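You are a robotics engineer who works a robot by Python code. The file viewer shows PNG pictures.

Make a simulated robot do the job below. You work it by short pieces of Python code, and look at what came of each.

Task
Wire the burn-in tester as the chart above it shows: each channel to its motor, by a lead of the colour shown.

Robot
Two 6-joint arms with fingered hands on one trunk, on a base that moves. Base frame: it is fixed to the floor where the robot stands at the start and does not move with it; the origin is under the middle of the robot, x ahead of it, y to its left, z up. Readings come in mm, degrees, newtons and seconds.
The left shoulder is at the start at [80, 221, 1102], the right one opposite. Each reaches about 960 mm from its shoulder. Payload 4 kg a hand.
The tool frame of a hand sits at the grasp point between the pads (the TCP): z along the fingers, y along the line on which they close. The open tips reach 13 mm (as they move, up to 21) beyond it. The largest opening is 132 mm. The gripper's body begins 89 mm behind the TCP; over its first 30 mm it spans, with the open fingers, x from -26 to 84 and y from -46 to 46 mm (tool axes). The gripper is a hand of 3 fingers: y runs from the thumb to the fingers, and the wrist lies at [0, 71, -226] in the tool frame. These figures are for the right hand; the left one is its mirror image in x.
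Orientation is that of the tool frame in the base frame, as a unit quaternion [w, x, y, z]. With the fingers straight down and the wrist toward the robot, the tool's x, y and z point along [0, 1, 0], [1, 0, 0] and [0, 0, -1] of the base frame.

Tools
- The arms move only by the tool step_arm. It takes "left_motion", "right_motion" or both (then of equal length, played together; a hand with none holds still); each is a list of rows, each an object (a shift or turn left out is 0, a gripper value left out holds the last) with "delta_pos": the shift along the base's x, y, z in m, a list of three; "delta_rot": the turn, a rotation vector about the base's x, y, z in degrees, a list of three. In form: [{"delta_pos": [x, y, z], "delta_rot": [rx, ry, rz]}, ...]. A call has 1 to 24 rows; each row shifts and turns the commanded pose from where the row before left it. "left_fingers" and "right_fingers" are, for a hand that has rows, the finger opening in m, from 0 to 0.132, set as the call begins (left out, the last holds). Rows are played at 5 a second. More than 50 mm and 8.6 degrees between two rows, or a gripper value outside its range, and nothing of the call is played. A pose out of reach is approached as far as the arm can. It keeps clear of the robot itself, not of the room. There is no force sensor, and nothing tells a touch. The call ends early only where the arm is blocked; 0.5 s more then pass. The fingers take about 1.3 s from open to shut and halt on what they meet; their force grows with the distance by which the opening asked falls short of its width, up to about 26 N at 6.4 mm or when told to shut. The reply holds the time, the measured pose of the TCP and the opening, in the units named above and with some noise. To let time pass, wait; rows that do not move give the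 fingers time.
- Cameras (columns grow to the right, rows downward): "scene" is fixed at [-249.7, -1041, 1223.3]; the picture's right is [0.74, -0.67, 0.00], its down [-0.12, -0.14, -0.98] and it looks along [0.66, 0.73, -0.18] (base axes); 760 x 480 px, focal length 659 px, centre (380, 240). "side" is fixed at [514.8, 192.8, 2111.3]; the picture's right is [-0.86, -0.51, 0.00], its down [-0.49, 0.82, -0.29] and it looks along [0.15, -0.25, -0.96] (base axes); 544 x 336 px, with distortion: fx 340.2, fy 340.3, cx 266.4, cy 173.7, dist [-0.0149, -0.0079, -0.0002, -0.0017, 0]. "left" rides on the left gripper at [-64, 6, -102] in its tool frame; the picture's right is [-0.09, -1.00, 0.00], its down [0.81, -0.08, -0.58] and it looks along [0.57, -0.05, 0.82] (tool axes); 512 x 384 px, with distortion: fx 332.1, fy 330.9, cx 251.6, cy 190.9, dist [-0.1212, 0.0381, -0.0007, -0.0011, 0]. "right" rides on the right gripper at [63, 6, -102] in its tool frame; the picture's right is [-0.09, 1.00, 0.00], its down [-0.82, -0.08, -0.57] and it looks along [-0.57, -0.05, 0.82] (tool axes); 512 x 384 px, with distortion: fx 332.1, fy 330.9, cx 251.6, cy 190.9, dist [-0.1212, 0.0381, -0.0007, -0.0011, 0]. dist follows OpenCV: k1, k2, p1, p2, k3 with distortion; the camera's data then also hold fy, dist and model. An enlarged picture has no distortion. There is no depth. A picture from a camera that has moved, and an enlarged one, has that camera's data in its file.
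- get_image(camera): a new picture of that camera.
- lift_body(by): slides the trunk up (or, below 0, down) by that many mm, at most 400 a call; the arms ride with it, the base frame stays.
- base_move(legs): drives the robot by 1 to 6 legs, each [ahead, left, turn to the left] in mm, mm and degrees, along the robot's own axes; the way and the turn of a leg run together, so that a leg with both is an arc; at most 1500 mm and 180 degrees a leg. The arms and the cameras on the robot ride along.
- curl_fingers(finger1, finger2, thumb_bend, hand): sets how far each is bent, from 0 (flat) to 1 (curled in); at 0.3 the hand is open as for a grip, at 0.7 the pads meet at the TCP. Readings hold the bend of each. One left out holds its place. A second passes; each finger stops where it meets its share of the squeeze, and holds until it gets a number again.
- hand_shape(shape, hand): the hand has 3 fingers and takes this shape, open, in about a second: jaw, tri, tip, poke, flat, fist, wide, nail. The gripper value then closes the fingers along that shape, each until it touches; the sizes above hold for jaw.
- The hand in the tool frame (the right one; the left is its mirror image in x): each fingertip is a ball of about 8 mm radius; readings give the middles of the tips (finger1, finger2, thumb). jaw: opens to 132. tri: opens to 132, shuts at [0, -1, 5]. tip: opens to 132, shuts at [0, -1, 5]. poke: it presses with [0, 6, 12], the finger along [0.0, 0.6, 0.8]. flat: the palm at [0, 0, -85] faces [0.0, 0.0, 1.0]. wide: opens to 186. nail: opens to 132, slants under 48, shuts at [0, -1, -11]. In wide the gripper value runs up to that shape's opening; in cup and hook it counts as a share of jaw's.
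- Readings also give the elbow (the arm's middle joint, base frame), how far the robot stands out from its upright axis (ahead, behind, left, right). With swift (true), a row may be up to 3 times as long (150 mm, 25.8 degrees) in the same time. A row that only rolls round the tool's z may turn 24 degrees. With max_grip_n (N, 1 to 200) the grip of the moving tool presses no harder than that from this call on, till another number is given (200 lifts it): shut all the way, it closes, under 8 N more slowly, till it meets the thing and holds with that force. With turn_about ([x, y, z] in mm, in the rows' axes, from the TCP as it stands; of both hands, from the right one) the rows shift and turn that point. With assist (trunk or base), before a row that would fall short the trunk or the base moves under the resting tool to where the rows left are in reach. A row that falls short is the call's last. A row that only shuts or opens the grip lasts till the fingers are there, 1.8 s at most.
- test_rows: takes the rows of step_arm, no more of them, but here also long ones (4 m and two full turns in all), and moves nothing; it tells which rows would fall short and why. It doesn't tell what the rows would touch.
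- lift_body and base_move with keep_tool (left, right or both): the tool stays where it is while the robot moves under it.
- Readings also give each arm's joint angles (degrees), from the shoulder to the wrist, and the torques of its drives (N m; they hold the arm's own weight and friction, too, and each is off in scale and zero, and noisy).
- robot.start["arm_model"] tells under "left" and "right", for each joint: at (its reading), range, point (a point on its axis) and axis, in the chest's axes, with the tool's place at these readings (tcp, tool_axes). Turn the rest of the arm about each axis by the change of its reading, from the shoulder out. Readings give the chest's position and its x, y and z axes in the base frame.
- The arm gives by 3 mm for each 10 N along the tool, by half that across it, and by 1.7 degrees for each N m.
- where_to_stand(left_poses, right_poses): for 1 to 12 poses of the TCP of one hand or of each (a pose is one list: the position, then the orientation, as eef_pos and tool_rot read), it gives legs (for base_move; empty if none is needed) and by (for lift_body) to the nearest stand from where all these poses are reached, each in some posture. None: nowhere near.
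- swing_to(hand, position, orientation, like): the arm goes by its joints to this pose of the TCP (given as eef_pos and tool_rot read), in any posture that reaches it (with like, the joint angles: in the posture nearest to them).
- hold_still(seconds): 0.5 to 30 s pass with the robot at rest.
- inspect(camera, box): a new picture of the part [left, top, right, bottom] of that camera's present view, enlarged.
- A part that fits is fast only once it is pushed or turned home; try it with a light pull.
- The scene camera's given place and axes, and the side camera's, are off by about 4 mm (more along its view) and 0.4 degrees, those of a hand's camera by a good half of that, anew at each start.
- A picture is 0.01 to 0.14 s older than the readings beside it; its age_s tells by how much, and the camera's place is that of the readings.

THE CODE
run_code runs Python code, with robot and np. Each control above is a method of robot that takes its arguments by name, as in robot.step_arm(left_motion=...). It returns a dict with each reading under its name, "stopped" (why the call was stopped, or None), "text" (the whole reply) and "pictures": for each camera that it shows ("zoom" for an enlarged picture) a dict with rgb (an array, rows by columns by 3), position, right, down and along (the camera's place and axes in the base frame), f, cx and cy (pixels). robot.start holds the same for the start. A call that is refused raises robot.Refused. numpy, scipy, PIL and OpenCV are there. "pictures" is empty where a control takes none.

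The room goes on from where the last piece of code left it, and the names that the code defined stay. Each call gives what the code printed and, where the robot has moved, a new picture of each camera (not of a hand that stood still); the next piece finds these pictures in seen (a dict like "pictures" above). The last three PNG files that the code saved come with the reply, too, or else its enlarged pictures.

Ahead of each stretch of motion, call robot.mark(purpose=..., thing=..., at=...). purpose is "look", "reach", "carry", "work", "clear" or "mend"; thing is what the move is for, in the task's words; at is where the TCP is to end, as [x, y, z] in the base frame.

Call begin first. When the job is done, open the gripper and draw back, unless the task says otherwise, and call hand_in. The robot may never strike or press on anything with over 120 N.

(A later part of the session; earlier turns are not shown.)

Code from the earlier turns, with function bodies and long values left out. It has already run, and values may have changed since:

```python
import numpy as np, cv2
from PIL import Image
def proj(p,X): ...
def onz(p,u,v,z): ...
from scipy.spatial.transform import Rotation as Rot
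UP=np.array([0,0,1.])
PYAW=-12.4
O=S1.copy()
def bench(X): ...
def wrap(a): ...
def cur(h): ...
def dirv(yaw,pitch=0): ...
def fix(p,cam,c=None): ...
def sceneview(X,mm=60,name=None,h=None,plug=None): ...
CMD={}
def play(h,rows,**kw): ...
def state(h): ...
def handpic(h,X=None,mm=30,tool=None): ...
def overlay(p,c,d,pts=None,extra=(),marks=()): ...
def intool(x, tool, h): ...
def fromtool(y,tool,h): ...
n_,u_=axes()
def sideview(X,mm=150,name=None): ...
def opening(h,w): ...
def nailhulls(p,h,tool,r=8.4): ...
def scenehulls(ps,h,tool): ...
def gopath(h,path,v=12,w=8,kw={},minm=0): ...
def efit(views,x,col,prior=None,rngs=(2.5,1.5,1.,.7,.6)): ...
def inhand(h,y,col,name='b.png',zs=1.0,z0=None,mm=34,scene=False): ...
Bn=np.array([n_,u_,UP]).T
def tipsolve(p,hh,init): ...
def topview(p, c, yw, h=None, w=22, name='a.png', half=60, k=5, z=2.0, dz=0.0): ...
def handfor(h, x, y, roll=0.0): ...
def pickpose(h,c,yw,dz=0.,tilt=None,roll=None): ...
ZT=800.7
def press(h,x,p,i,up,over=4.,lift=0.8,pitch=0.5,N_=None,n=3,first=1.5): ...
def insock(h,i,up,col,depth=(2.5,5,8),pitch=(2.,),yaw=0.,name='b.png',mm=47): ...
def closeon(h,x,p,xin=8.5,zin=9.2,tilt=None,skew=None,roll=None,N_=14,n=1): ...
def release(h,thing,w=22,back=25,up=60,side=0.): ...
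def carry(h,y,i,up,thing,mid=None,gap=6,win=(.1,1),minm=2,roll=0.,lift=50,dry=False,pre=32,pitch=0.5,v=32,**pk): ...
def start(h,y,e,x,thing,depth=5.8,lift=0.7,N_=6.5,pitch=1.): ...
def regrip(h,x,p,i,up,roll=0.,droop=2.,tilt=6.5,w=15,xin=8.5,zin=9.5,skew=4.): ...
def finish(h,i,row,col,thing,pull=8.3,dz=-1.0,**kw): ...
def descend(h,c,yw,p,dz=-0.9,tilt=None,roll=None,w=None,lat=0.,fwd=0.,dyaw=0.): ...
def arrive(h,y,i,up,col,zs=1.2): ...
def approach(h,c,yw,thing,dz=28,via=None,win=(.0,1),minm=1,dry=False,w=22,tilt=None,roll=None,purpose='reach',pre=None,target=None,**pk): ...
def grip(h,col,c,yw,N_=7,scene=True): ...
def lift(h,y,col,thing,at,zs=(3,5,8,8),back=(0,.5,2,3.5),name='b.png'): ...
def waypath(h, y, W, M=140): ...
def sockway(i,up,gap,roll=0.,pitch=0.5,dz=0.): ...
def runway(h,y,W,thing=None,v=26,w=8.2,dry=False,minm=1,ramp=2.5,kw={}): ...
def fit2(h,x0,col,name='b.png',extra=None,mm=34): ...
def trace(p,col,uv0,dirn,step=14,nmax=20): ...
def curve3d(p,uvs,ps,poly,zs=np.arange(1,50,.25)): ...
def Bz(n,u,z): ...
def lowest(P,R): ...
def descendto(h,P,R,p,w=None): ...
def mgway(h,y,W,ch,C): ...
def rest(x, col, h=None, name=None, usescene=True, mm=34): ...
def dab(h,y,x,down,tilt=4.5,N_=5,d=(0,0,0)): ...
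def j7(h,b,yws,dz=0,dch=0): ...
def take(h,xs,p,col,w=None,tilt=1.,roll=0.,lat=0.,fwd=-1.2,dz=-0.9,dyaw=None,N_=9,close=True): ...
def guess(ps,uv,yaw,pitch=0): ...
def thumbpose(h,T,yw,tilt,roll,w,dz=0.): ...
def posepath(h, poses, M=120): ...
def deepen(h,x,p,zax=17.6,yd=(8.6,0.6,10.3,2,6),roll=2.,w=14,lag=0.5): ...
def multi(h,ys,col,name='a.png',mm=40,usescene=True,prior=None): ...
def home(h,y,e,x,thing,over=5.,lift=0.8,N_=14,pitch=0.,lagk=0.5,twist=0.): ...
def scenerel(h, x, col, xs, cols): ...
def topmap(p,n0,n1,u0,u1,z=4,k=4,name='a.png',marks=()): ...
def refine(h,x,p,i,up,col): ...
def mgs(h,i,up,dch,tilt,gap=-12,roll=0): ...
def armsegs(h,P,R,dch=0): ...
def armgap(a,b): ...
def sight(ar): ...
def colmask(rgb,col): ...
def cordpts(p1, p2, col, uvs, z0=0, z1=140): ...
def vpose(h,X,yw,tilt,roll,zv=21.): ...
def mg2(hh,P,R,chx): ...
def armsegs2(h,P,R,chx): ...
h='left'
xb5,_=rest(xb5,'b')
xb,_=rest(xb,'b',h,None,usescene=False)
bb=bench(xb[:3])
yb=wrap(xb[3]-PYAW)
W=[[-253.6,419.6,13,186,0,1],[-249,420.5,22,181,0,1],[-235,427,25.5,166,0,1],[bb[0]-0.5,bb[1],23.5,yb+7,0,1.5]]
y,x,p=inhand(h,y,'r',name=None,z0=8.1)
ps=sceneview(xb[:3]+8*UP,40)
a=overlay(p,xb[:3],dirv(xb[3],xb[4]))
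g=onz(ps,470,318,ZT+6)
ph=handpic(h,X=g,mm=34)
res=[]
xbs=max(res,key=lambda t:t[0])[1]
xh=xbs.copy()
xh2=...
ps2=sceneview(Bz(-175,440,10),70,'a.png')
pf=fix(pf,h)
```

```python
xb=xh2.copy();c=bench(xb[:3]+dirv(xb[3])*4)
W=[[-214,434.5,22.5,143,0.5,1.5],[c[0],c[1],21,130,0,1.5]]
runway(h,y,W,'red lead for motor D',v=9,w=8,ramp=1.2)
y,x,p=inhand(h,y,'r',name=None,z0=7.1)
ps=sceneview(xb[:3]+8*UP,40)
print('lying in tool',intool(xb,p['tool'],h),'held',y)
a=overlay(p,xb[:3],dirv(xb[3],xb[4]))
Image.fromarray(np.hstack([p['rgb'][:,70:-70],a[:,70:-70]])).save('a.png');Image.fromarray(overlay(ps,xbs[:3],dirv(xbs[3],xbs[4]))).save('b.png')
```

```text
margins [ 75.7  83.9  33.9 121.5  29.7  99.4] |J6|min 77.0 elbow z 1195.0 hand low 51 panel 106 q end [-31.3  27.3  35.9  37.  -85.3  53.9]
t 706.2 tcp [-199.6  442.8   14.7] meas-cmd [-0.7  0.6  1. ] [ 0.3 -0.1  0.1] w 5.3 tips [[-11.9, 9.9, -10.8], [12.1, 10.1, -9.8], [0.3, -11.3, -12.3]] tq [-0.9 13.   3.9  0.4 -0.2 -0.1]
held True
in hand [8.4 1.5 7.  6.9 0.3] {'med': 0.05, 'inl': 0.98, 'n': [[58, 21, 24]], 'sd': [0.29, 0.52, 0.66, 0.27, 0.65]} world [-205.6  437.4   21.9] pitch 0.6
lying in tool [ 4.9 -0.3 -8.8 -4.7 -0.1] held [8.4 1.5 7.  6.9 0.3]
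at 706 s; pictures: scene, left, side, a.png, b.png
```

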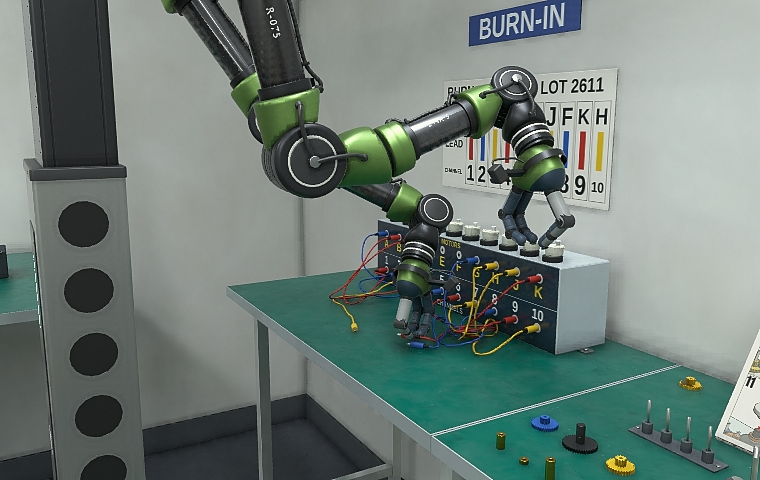

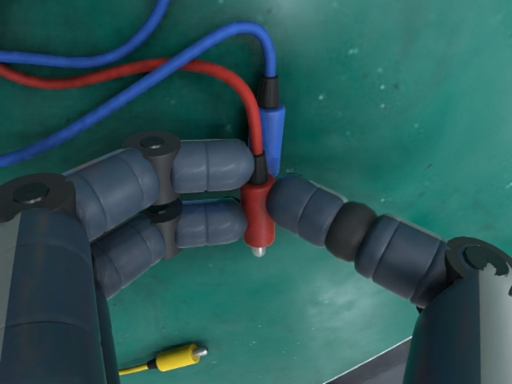

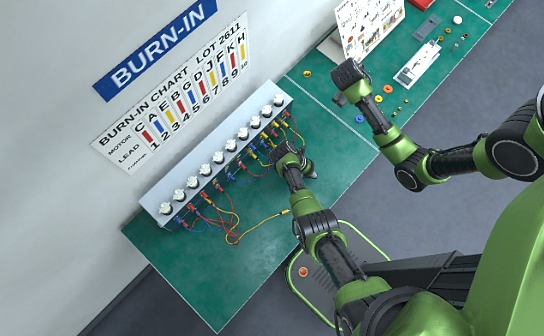

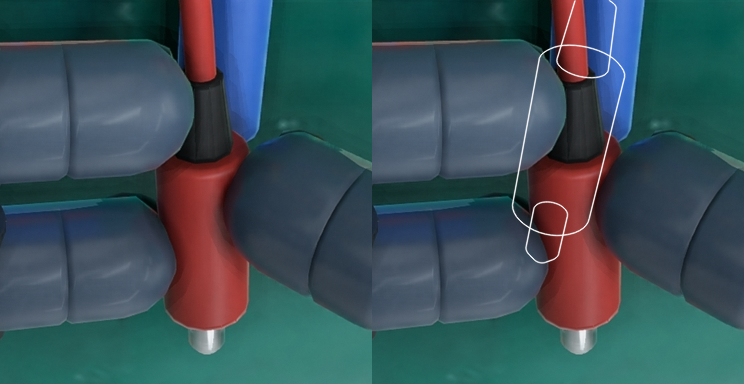

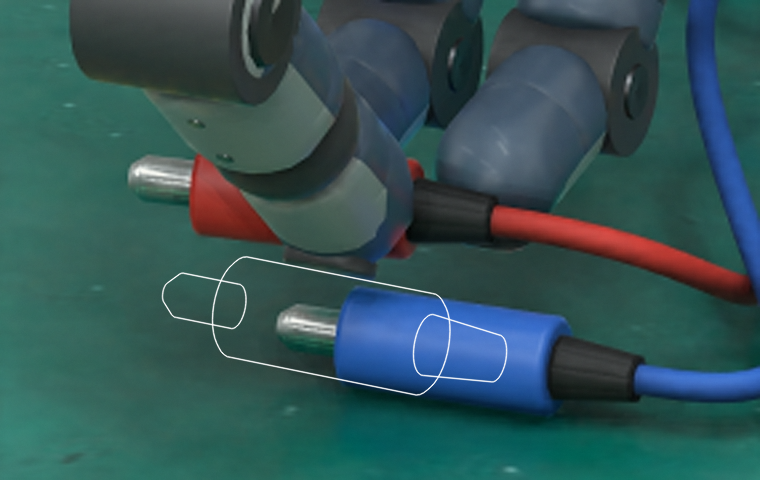

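```python
def fitb(ps,uv,yws,dn=0.6,du=-0.7):
    g=onz(ps,*uv,ZT+6);res=[]
    pr=lambda x:[(x[2]-ZT-(6*np.cos(np.radians(x[4]))+12.3*abs(np.sin(np.radians(x[4])))))/0.12]
    for yw in yws:
        try: xx,E,q=efit([(ps,[])],np.r_[g,PYAW+yw,0],'b',prior=pr,rngs=(3,2.5,1.5,1,.6));res.append((sum(q['n'][0])*q['inl'],xx,q))
        except ValueError: pass
    _,xs,q=max(res,key=lambda t:t[0]);print('scene',bench(xs[:3]),round(wrap(xs[3]-PYAW),1),round(xs[4],1),q['inl'],q['n'])
    ph=handpic(h,X=xs[:3],mm=34);xh=xs.copy();xh[:3]+=dn*n_+du*u_
    try:
        xh,E,q=efit([(ph,nailhulls(ph,h,ph['tool'],8.2))],xh,'b',prior=lambda x:[(x[2]-ZT-6.1)/0.1,x[4]/0.5,wrap(x[3]-xs[3])/1.,((x[:3]-xs[:3])@n_-dn)/1.,((x[:3]-xs[:3])@u_-du)/1.],rngs=(2.5,1.5,1,.6));print('hand',bench(xh[:3]),round(wrap(xh[3]-PYAW),1),q['inl'],q['n'])
    except ValueError: print('no hand fit')
    Image.fromarray(np.hstack([overlay(ph,xh[:3],dirv(xh[3],xh[4]))[:,60:-60],overlay(ps,xs[:3],dirv(xs[3],xs[4]))[96:480,160:700]])).save('a.png')
    print('lying in tool',intool(xh,ph['tool'],h));return xs,xh
xbs,xb=fitb(ps,(452,350),(118,126,134))
```

```text
scene [-195.5  454.9    8.7] 125.4 -0.2 1.0 [[148, 35, 43]]
hand [-195.7  454.6    8.8] 126.3 0.93 [[76, 0, 44]]
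lying in tool [-11.5   2.3  -8.8   2.9  -0.1]
at 706 s; pictures: a.png
```

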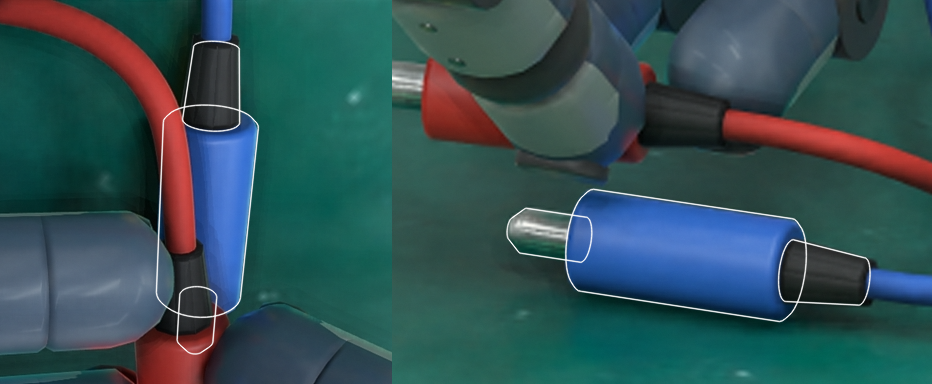

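```python
ps2=sceneview(Bz(-165,460,10),62,'a.png');pf=robot.get_image(camera=h)['pictures'][h];pf=fix(pf,h)
Image.fromarray(cv2.resize(pf['rgb'][:200,:400],None,fx=2,fy=2,interpolation=cv2.INTER_CUBIC)).save('b.png')
for c_,uv in (('b',[(30,152),(90,120),(150,80),(200,46),(240,27),(268,45)]),('r',[(20,79),(70,82),(120,72),(205,68),(235,82),(253,115)])):
    for r_ in cordpts(pf,ps2,c_,uv,z0=0,z1=45): print(c_,r_)
pt=sideview(Bz(-150,450,10),110,'c.png')
```

```text
b [[-135.0, 419.0, 30.7]]
b [[-144.1, 432.9, 20.9]]
b [[-152.6, 451.8, 15.1]]
b [[-159.5, 465.6, 0.5], [-159.2, 467.8, 10.1]]
b [[-165.4, 479.3, 8.8]]
b [[-175.1, 480.1, 6.0], [-172.0, 482.0, 23.5]]
r [[-115.5, 421.2, 3.3], [-128.1, 443.2, 37.5]]
r [[-130.3, 429.4, 2.4], [-139.9, 452.6, 43.5]]
r [[-143.3, 446.1, 8.4]]
r [[-163.9, 464.2, 12.1]]
r [[-172.7, 467.3, 16.8]]
r [[-182.1, 463.6, 20.3]]
at 706 s; pictures: a.png, b.png, c.png
```

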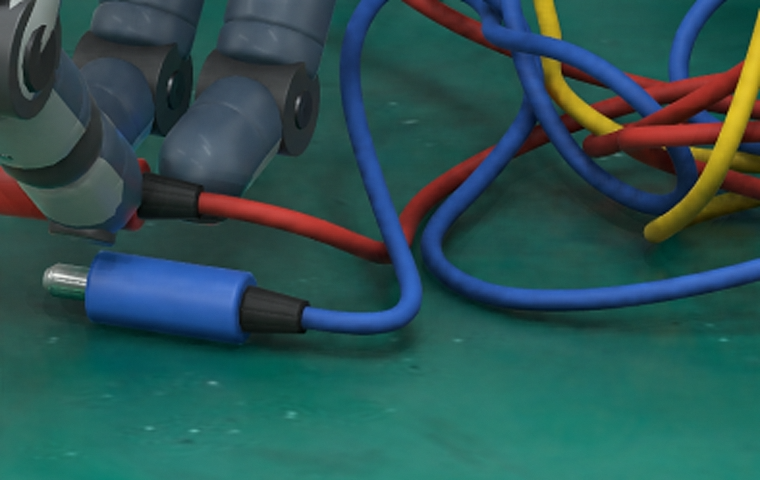

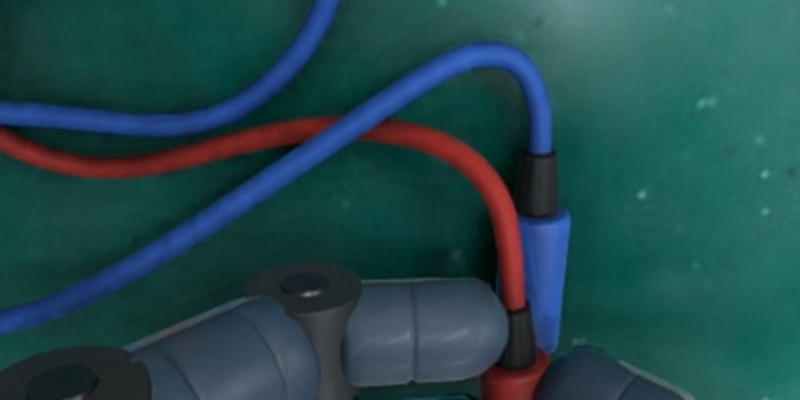

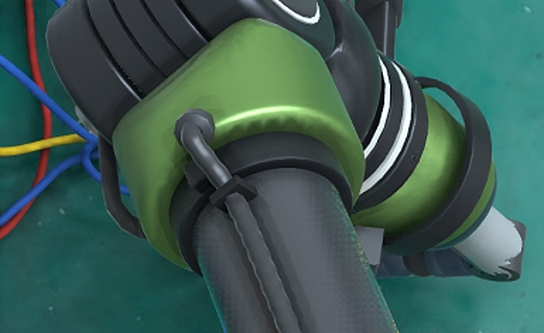

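```python
d=dirv(xb[3]);lf=np.cross(UP,d);lag=p['tool'][0]-CMD[h][0]
rows=[{'delta_pos':list(v/1000)} for v in (-2.4*UP+1.2*lf-1.5*d,-0.6*UP+1.0*lf-4*d,-3.5*d)]
play(h,rows);state(h)
y,x,p=inhand(h,y,'r',name=None,z0=7.0)
ps=sceneview(xb[:3]+8*UP,40,'b.png')
uv=proj(ps,xb[:3]-3*d)
xbs,xb=fitb(ps,uv,(120,127,134),dn=0,du=-0.3)
```

```text
t 707.8 tcp [-194.   450.6   11.7] meas-cmd [ 1.4 -0.2  1. ] [ 0.3 -0.1  0.1] w 5.3 tips [[-11.9, 9.9, -10.8], [12.1, 10.1, -9.8], [0.3, -11.3, -12.3]] tq [-1.9 13.1  3.8  0.5 -0.3  0. ]
in hand [8.3 1.5 7.1 6.7 0.3] {'med': 0.03, 'inl': 1.0, 'n': [[55, 18, 24]], 'sd': [0.29, 0.52, 0.66, 0.28, 0.66]} world [-200.9  444.8   18.2] pitch 0.6
scene [-192.4  460.1    8.7] 130.2 -0.1 1.0 [[133, 36, 42]]
hand [-192.3  459.8    8.8] 130.9 0.94 [[76, 0, 32]]
lying in tool [-9.   2.3 -5.   7.6 -0.3]
at 708 s; pictures: scene, left, side, b.png, a.png
```

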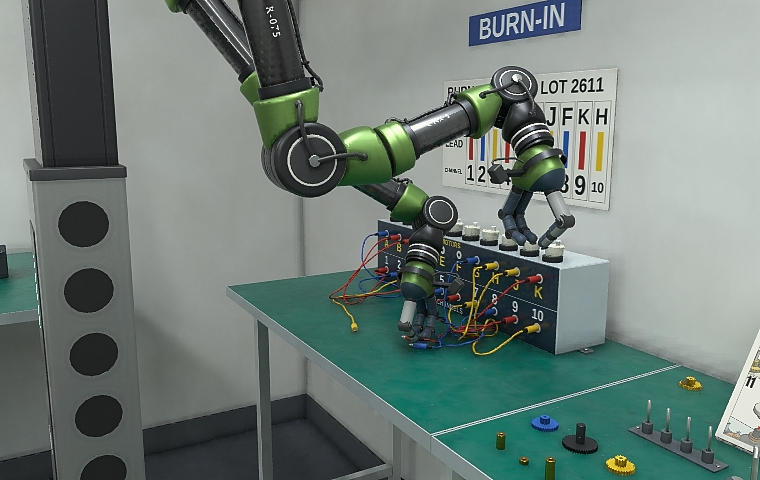

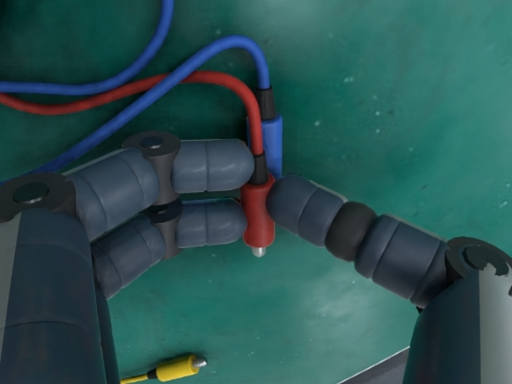

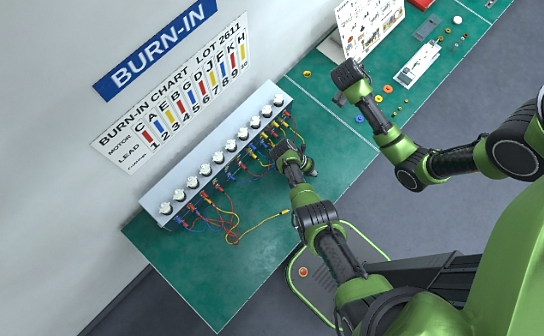

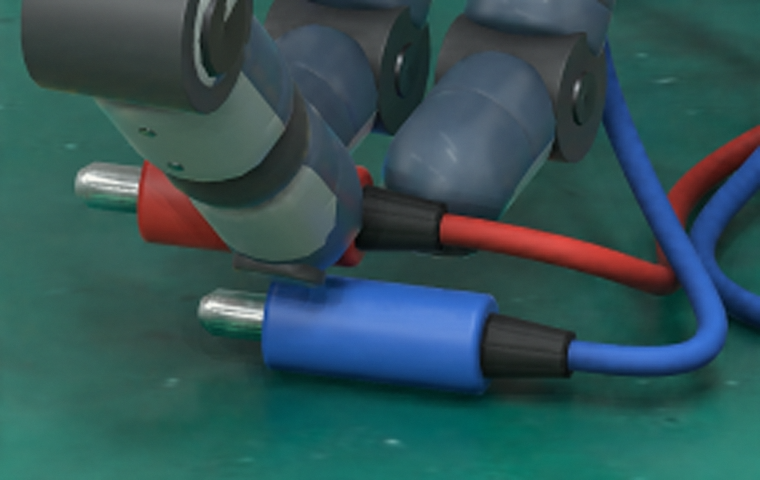

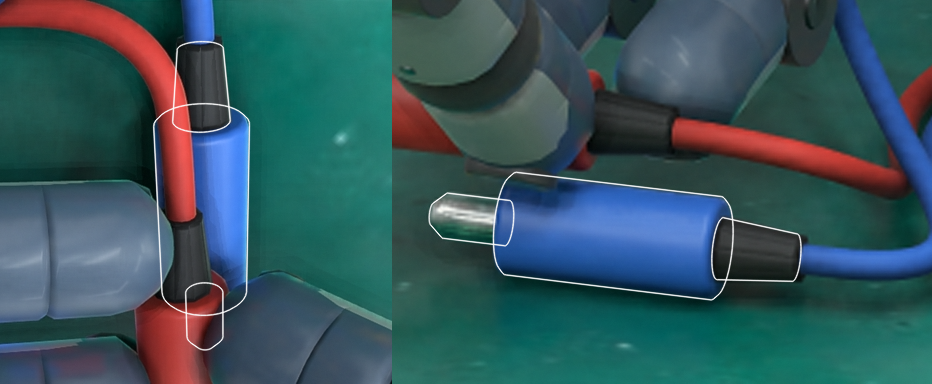

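```python
d=dirv(xb[3]+2);lf=np.cross(UP,d)
rows=[{'delta_pos':list(v/1000),'delta_rot':[0,0,r_]} for v,r_ in ((1.2*lf-4*d,1),(1.2*lf-6.5*d,1.5),(0.6*lf-5*d,1))]
play(h,rows);state(h)
y,x,p=inhand(h,y,'r',name=None,z0=7.0)
ps=sceneview(xb[:3]+8*UP-6*d,40,'b.png')
uv=proj(ps,xb[:3]-9*d)
xbs,xb=fitb(ps,uv,(128,135,142),dn=0,du=-0.3)
```

```text
t 708.9 tcp [-186.7  464.6   10.5] meas-cmd [ 0.3  0.5 -0.2] [ 0.5 -0.1  0. ] w 5.3 tips [[-11.9, 9.9, -10.8], [12.1, 10.1, -9.8], [0.3, -11.3, -12.3]] tq [-1.5 14.5  3.3  0.5 -0.1 -0.1]
in hand [8.7 1.5 6.7 6.9 0.5] {'med': 0.05, 'inl': 0.98, 'n': [[62, 18, 25]], 'sd': [0.26, 0.41, 0.55, 0.28, 0.64]} world [-193.1  459.    18.7] pitch 0.9
scene [-185.4  470.9    8.7] 138.4 0.0 0.99 [[126, 37, 44]]
hand [-185.1  471.     8.8] 138.9 0.92 [[69, 0, 28]]
lying in tool [-5.9  1.9 -5.9 12.5 -0.6]
at 709 s; pictures: scene, left, side, b.png, a.png
```

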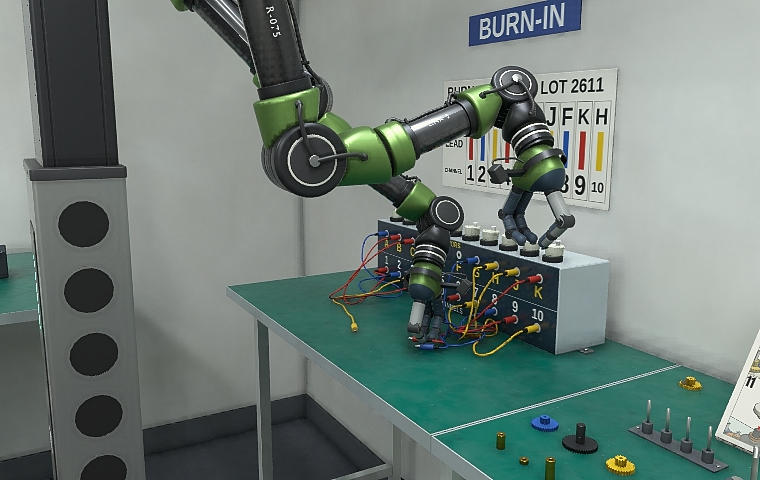

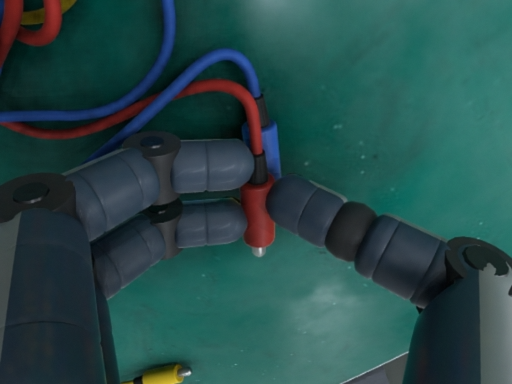

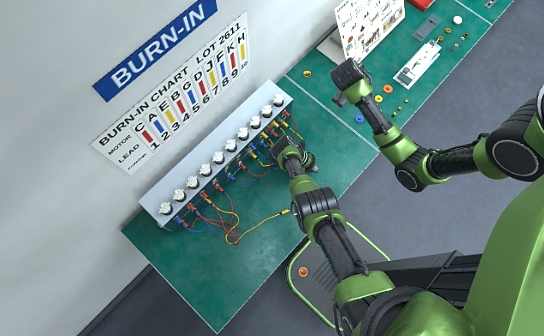

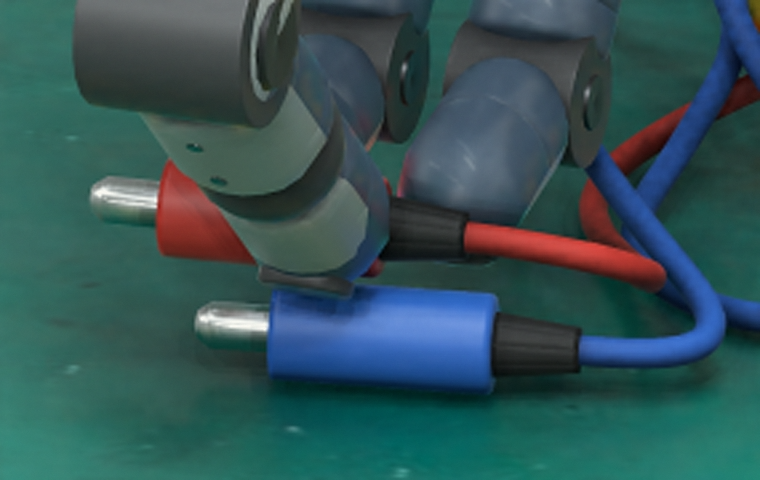

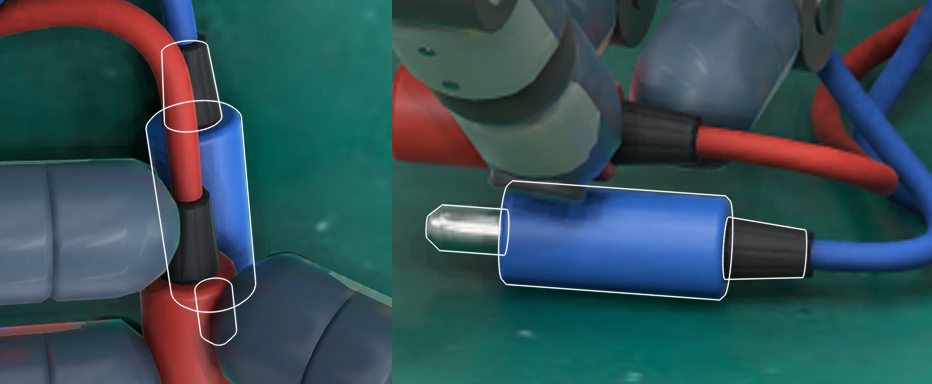

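```python
d=dirv(xb[3]);lf=np.cross(UP,d)
rows=[{'delta_pos':list(v/1000),'delta_rot':[0,0,r_]} for v,r_ in ((2.2*lf-2*d-0.3*UP,2.5),(1.2*lf-1.5*d-1.0*UP,1.5),(-1.2*UP,0))]
play(h,rows);state(h)
y,x,p=inhand(h,y,'r',name=None,z0=6.9)
ps=sceneview(xb[:3]+8*UP,40,'b.png')
uv=proj(ps,xb[:3]-2*d)
xbs,xb=fitb(ps,uv,(135,142),dn=0,du=-0.3)
```

```text
t 709.9 tcp [-184.6  469.7    9.3] meas-cmd [1.9 0.7 1.1] [ 0.3 -0.2  0.2] w 5.4 tips [[-11.9, 9.9, -10.8], [12.6, 9.6, -10.3], [0.3, -11.3, -12.3]] tq [-0.5 12.9  2.9  0.3  0.2 -0.1]
in hand [9.  1.5 6.9 6.5 0.9] {'med': 0.06, 'inl': 0.99, 'n': [[57, 18, 29]], 'sd': [0.3, 0.38, 0.55, 0.27, 0.65]} world [-193.1  465.3   16.8] pitch 1.0
scene [-186.   472.     8.7] 139.5 0.2 0.98 [[112, 31, 45]]
hand [-184.5  472.1    8.8] 140.3 1.0 [[42, 0, 23]]
lying in tool [-1.7 -0.8 -3.8  9.5 -0.2]
at 710 s; pictures: scene, left, side, b.png, a.png
```

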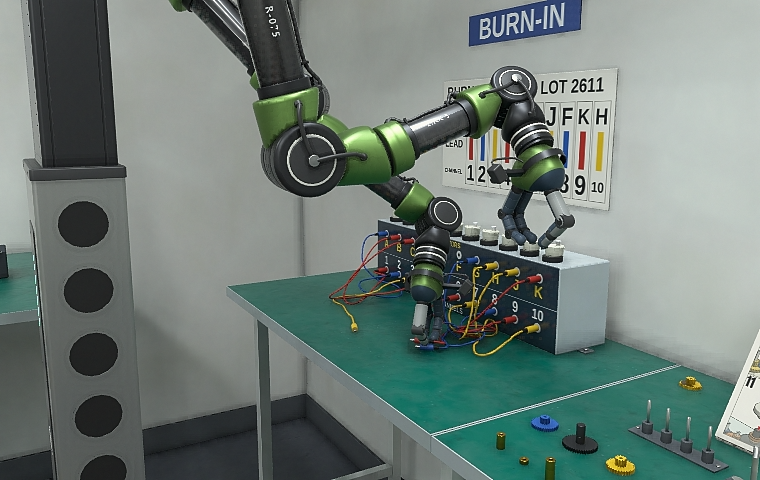

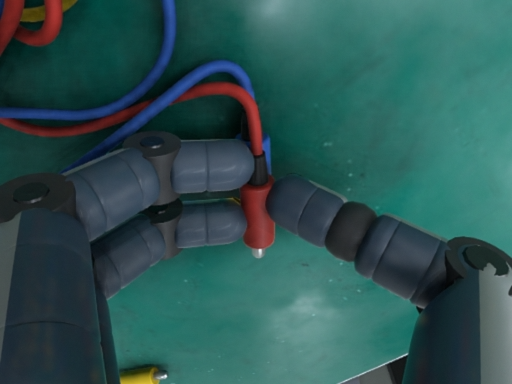

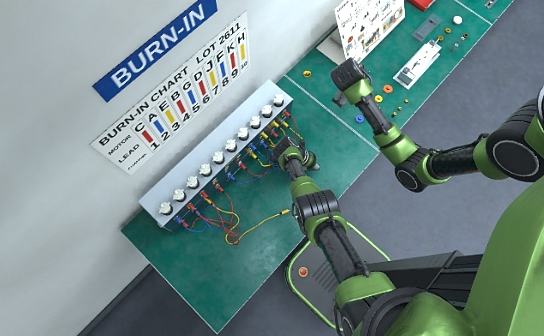

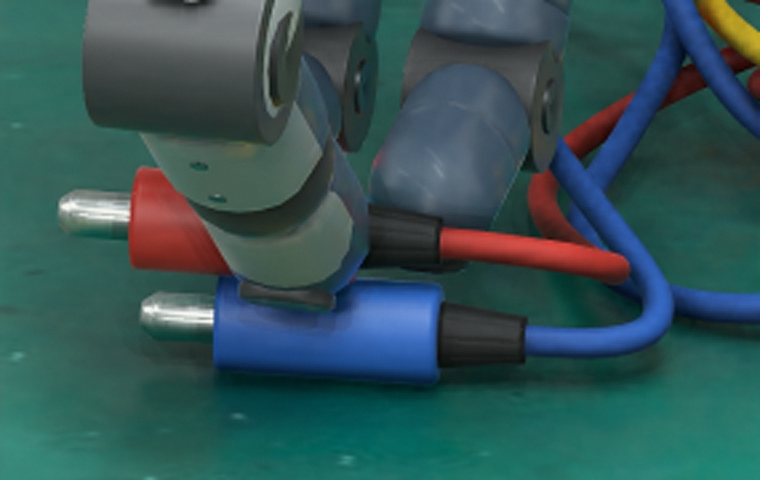

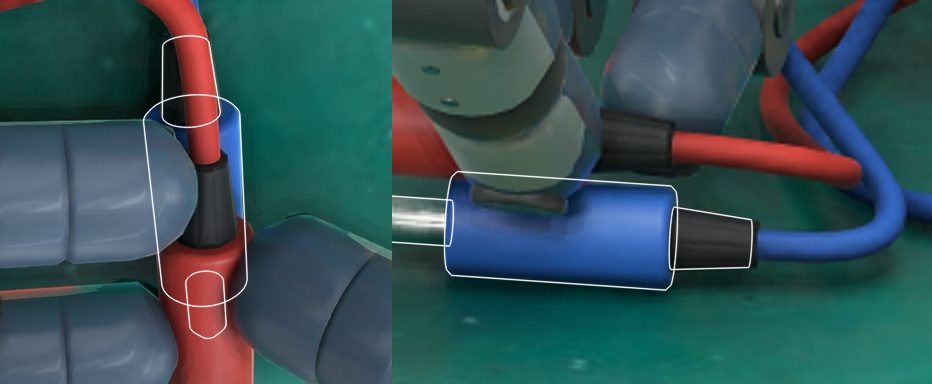

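```python
robot.mark(purpose='reach',thing='red lead for motor D',at=(CMD[h][0]-3*UP).round().tolist())
print(bench(p['tool'][0]),bench(CMD[h][0]))
x2=deepen(h,x,p,zax=18,yd=(8.3,1.0,10.4,4,2.5),w=11.5,lag=0.7)
y,x,p=multi(h,[[8.9,0.6,10.3,5,-2.5],[10.5,1.5,10.3,10,-2.5]],'r',name='a.png')
```

```text
[-186.2  471.2   12.6] [-186.6  469.    10.9]
shift [-1.1 -0.6 -1.7] [1.6 2.  2.5] target tcp z 7.2
t 711.7 tcp [-187.6  469.5    8.1] meas-cmd [-0.   1.1  1.6] [-1.1 -1.3 -1.6] w 12.0 tips [[-12.7, 13.9, -11.1], [11.9, 14.3, -11.1], [0.2, -15.6, -11.9]] tq [-1.4 14.   3.4  0.4 -0.3  0.1]
[-200.   462.3   21.9] yaw 144.6 pitch 1.7 0.04 0.95 [[4, 1, 12], [0, 16, 8]] in hand [13.1  4.6 12.8 13.2  0.4]
at 712 s; pictures: scene, left, side, a.png
```

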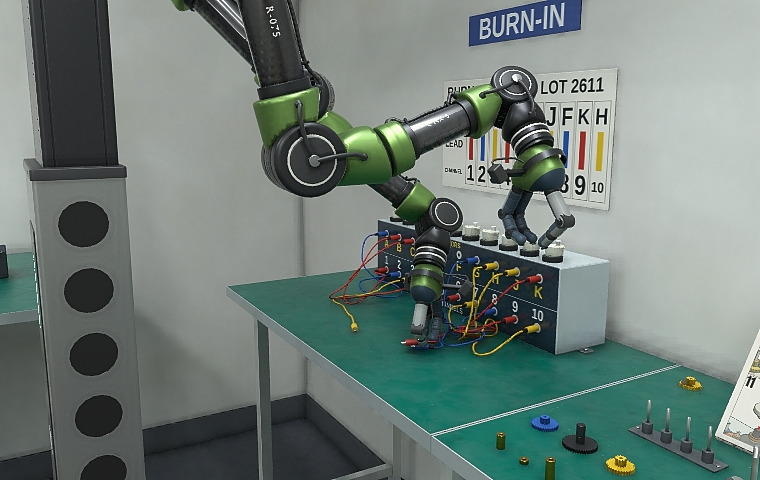

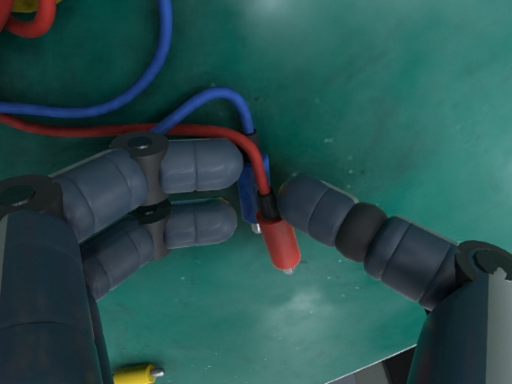

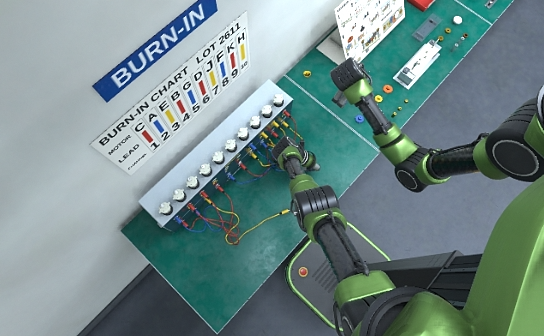

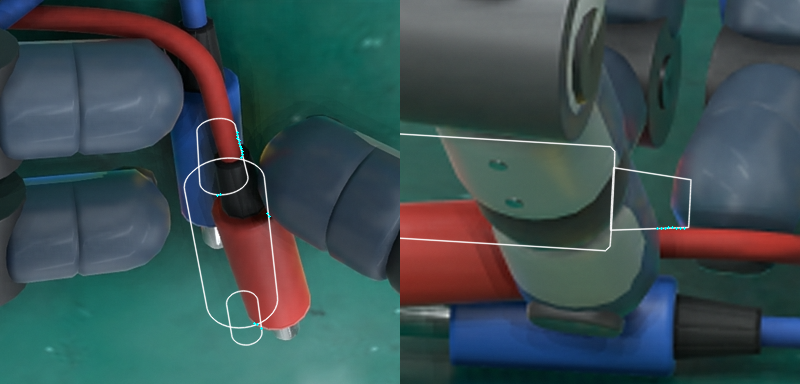

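```python
ps=sceneview(Bz(-197,465,12),42,'b.png');ph=handpic(h,X=Bz(-198,465,12),mm=38)
views=[(ph,nailhulls(ph,h,ph['tool'],8.0)),(ps,scenehulls(ps,h,ph['tool']))];res=[]
for yy in ([17,7,6,24,-8],[15,7,8,24,-5],[19,7,4,24,-14],[17,6,8,20,-8]):
    try:
        x1,E,q=efit(views,fromtool(np.array(yy,float),ph['tool'],h),'r',rngs=(4,3,2,1.3,.9,.6));res.append((sum(map(sum,q['n']))*q['inl'],x1,E,q));print(bench(x1[:3])-UP*(ZT-O[2]),wrap(x1[3]-PYAW),x1[4],q['n'],q['inl'],intool(x1,ph['tool'],h))
    except ValueError: pass
_,x1,E,q=max(res,key=lambda t:t[0])
Image.fromarray(np.hstack([overlay(ph,x1[:3],dirv(x1[3],x1[4]),E[0])[:,60:-60],overlay(ps,x1[:3],dirv(x1[3],x1[4]),E[1])[48:432,60:600]])).save('a.png')
```

```text
[-210.2  460.8   15.8] 151.90956577716685 -2.867143888215659 [[108, 16, 24], [102, 51, 0]] 0.98 [21.  11.   6.4 20.3 -4.3]
[-210.2  460.8   15.8] 151.9125937511767 -2.8270651104326014 [[107, 16, 25], [102, 51, 0]] 0.97 [21.  11.   6.4 20.3 -4.3]
[-210.2  460.8   15.8] 151.91338622478463 -2.8474819109727187 [[108, 16, 24], [102, 50, 0]] 0.98 [21.  11.   6.4 20.3 -4.3]
[-210.2  460.8   15.8] 151.92087994744747 -2.837532069899435 [[108, 16, 26], [102, 50, 0]] 0.97 [21.  11.   6.4 20.3 -4.3]
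at 712 s; pictures: b.png, a.png
```

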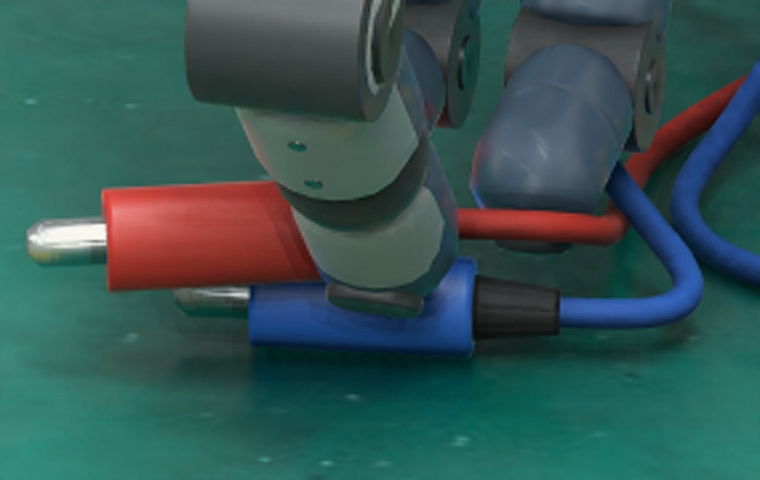

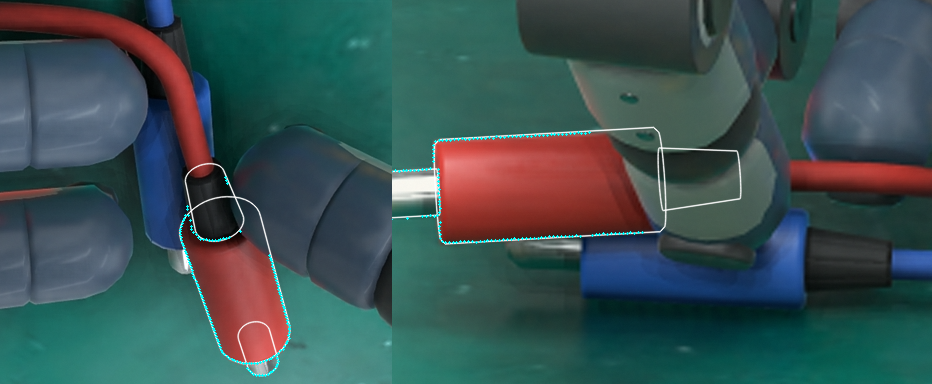

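```python
Pt,Rt=ph['tool'];xt=np.r_[x1[:2],ZT+19.5,x1[3]+3,0]
P,R=handfor(h,xt,[7.5,0.3,9,4,-2],1.5);print((P-Pt)@Bn)
robot.mark(purpose='mend',thing='red lead for motor D',at=P.round().tolist())
d=P-Pt;rot=Rot.from_matrix(R@Rt.T).as_rotvec(degrees=True);dd=dirv(x1[3]);lat=d-dd*(d@dd)
rows=[{'delta_pos':list(v/1000),'delta_rot':list(rot*f)} for v,f in ((lat*0.15,0.1),(lat*.4+dd*(d@dd)*0.1,.3),(lat*.35+dd*(d@dd)*.45,.35),(lat*.1+dd*(d@dd)*.45,.25))]
play(h,rows,**opening(h,20));state(h)
ps=sceneview(Bz(-207,463,10),48,'b.png');ph=handpic(h,X=Bz(-207,462,8),mm=42);Image.fromarray(ph['rgb']).save('a.png')
```

```text
[-15.6  -5.1   1.5]
t 713.0 tcp [-205.   462.    11.3] meas-cmd [-1.7 -1.3  3.3] [-0.5 -1.5 -1.5] w 19.2 tips [[-11.9, 17.7, -11.1], [11.9, 18.0, -10.9], [0.3, -19.1, -11.7]] tq [-1.  11.7  4.4  0.4 -0.1  0.1]
at 713 s; pictures: scene, left, side, b.png, a.png
```

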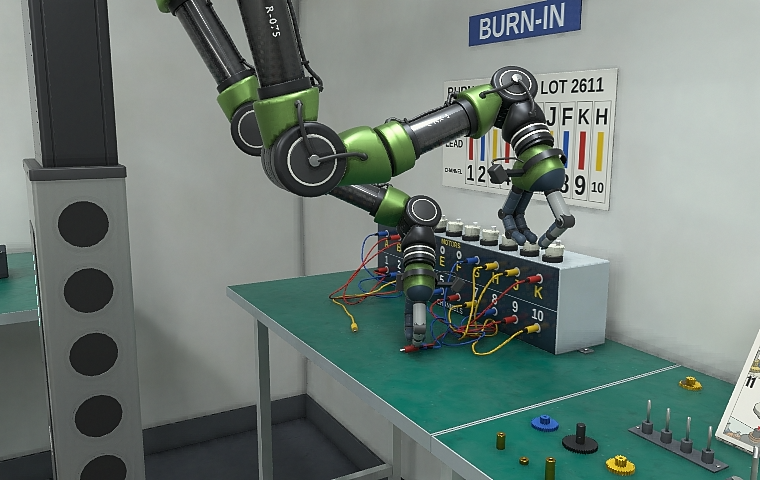

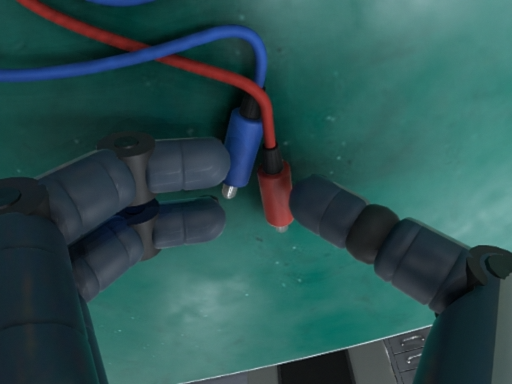

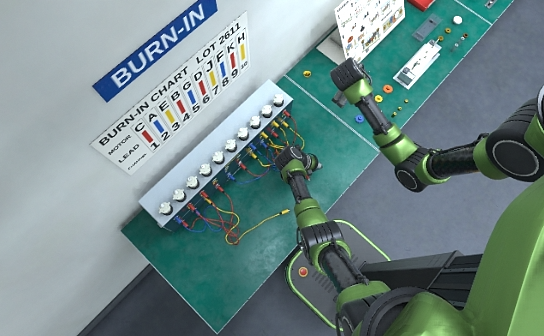

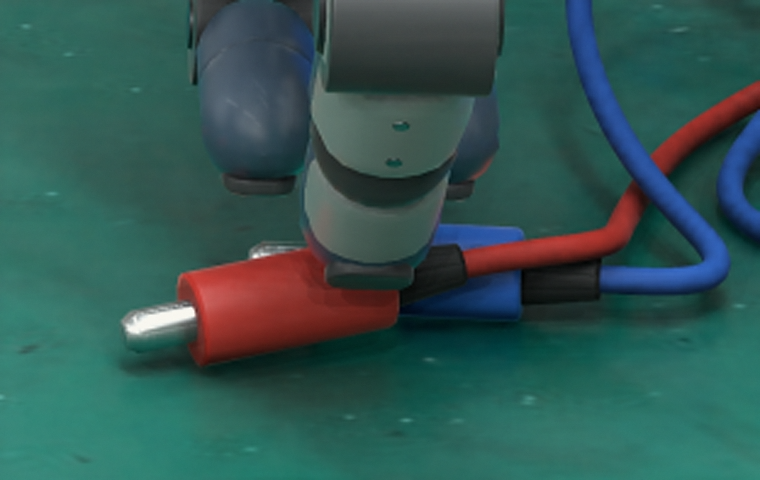

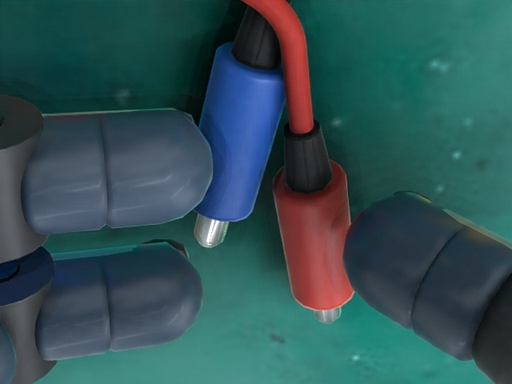

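```python
g=onz(ps,295,305,ZT+7.7);print(bench(g))
x6,p=rest(np.r_[g,PYAW+165,-8],'r',h,'a.png',usescene=True)
g=onz(ph,238,135,ZT+6);xb,_=rest(np.r_[g,PYAW+138,0],'b',h,None,usescene=False)
print(intool(x6,p['tool'],h),intool(xb,p['tool'],h))
pw=handpic(h,X=Bz(-200,465,6),mm=60)
im=topview(pw,x6[:3],x6[3],h,w=14,name='b.png',half=50,k=6,z=7)
```

```text
[-218.1  470.4   10.4]
[-216.8  467.7    7.4] yaw 165.3 pitch -6.6 0.06 0.99 [[93, 16, 46]] [0.13, 0.07, 0.16, 0.22, 0.43]
[-217.1  467.5    7.3] yaw 166.6 pitch -6.3 0.04 0.97 [[112, 41, 1]] [0.3, 0.33, 0.17, 1.24, 0.58]
[-193.5  463.2    6.1] yaw 142.5 pitch 0.5 0.06 1.0 [[95, 26, 31]] [0.08, 0.08, 0.13, 0.22, 0.42]
[ 8.7  8.9 -4.3 14.2 -8.9] [-9.6 -6.4 -4.5 -8.5 -1.2]
at 713 s; pictures: a.png, b.png
```

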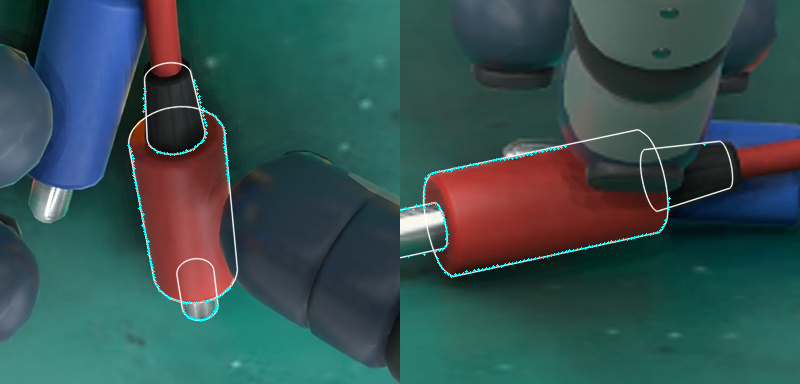

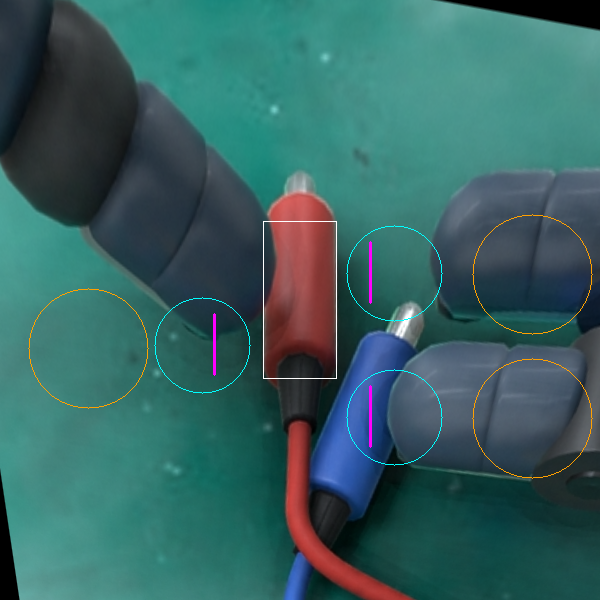

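```python
Pt,Rt=p['tool'];Pc,Rc=cur(h);CMD[h]=(np.r_[Pt[:2],(Pt[2]+Pc[2])/2],Rt)
d=dirv(x6[3]);yw=x6[3]
pp=lambda f,dz,lat=0.:pickpose(h,x6[:3]+f*d+lat*np.cross(UP,d),yw,dz,0.5,0)
poses=[pp(14,14.5,-2),pp(28,11,0),pp(31,4,0.3),pp(27,0.4,0.3),pp(14,0.2,0.3),pp(-1.5,0,0.3)]
path=posepath(h,poses)
robot.mark(purpose='mend',thing='red lead for motor D',at=poses[-1][0].round().tolist())
gopath(h,path,v=7,kw=opening(h,15.5))
ps=sceneview(Bz(-200,470,10),52,'b.png');ph=handpic(h,X=Bz(-203,470,8),mm=46);Image.fromarray(ph['rgb']).save('a.png')
```

```text
margins [ 70.3  77.4  45.9 119.2  46.5  77.7] |J6|min 59.0 elbow z 1181.0 hand low 35 panel 118 q end [-35.1  18.2  47.9  44.8 -59.4  89.3]
t 716.1 tcp [-207.5  468.4   -1.7] meas-cmd [ 0.8 -1.5  0.7] [0.2 0.2 0.1] w 15.6 tips [[-11.7, 16.0, -11.0], [12.3, 16.0, -9.7], [-0.6, -16.4, -12.5]] tq [-1.2 10.7  4.5  0.3  0.1  0. ]
at 716 s; pictures: scene, left, side, b.png, a.png
```

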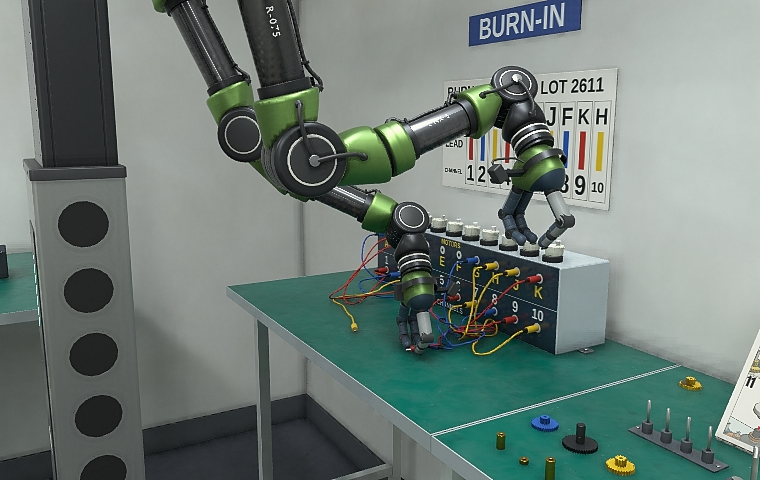

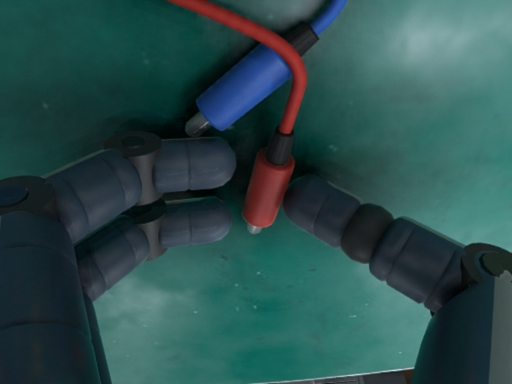

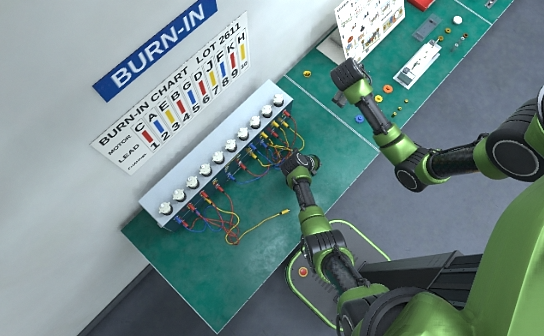

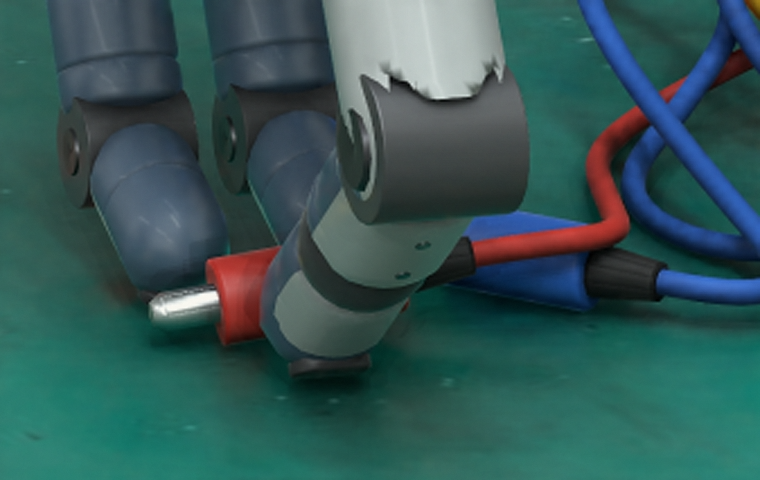

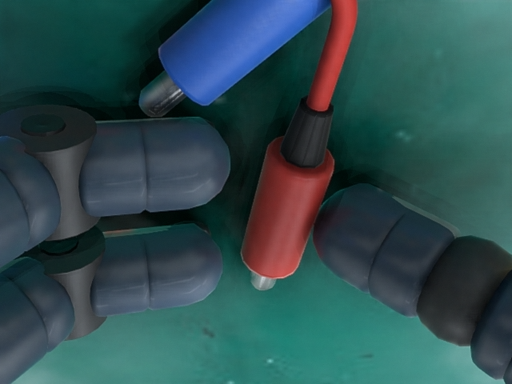

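```python
g=onz(ph,287,212,ZT+7.5)
x6,p=rest(np.r_[g,PYAW+157,-7],'r',h,'a.png',usescene=True)
y0=intool(x6,p['tool'],h);print(y0,bench(p['tool'][0]),bench(CMD[h][0]))
```

```text
[-204.6  473.8    7.8] yaw 159.7 pitch -8.5 0.06 0.99 [[97, 15, 57]] [0.12, 0.06, 0.16, 0.22, 0.47]
[-206.9  472.7    7.5] yaw 155.3 pitch -7.2 0.04 1.0 [[30, 0, 1]] [1.2, 0.92, 0.53, 6.52, 2.57]
[-3.1  3.   9.9 -5.7 -8.9] [-206.9  470.1    0.6] [-208.3  469.8    0.3]
at 716 s; pictures: a.png
```

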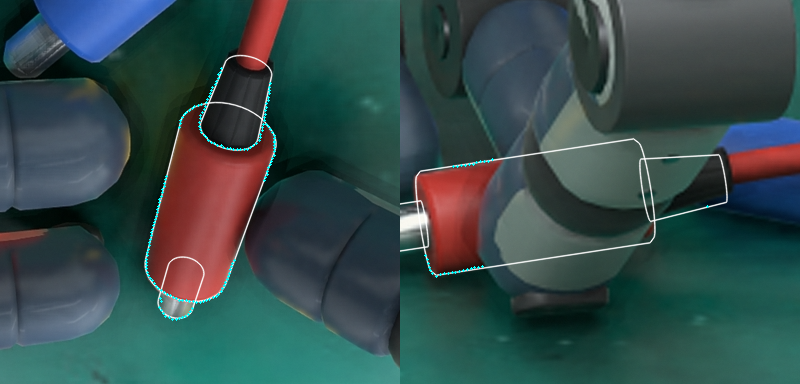

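```python
d=dirv(x6[3]);yw=x6[3]
Pt,Rt=p['tool'];lag=Pt-CMD[h][0]
pp=lambda f,dz,lat=0.,dy=0:pickpose(h,x6[:3]+f*d+lat*np.cross(UP,d),yw+dy,dz,0.5,0)
poses=[pp(8,0.2,0.2,2),pp(3,0.1,0.5,-1),pp(-3.5,-0.2,0.5,-2)]
path=posepath(h,poses)
robot.mark(purpose='reach',thing='red lead for motor D',at=poses[-1][0].round().tolist())
gopath(h,path,v=5)
x6,p=rest(np.r_[x6[:3]-2*d,x6[3],-8],'r',h,None,usescene=False)
y0=intool(x6,p['tool'],h);print(y0,bench(p['tool'][0]),bench(CMD[h][0]))
ps=sceneview(Bz(-190,475,10),52,'b.png');ph=handpic(h,X=Bz(-195,474,8),mm=46);Image.fromarray(overlay(ph,x6[:3],dirv(x6[3],x6[4]))).save('a.png')
```

```text
margins [ 71.9  84.9  35.9 118.3  52.9  83.9] |J6|min 59.0 elbow z 1197.0 hand low 35 panel 108 q end [-34.7  24.5  37.9  45.7 -61.9  80.4]
t 717.6 tcp [-193.   476.8   -2.5] meas-cmd [ 1.6 -1.1  0.1] [0.2 0.1 0.2] w 15.5 tips [[-11.7, 16.0, -11.0], [12.3, 16.0, -9.7], [-0.6, -16.4, -12.5]] tq [-0.7 11.8  4.3  0.3  0.2  0. ]
[-207.7  473.     8.4] yaw 162.9 pitch 11.6 0.1 0.75 [[100, 1, 29]] [0.2, 0.11, 0.17, 0.34, 0.75]
[13.6  2.3  9.8  5.  11. ] [-194.3  475.9    1.1] [-194.6  477.9    0.1]
at 718 s; pictures: scene, left, side, b.png, a.png
```

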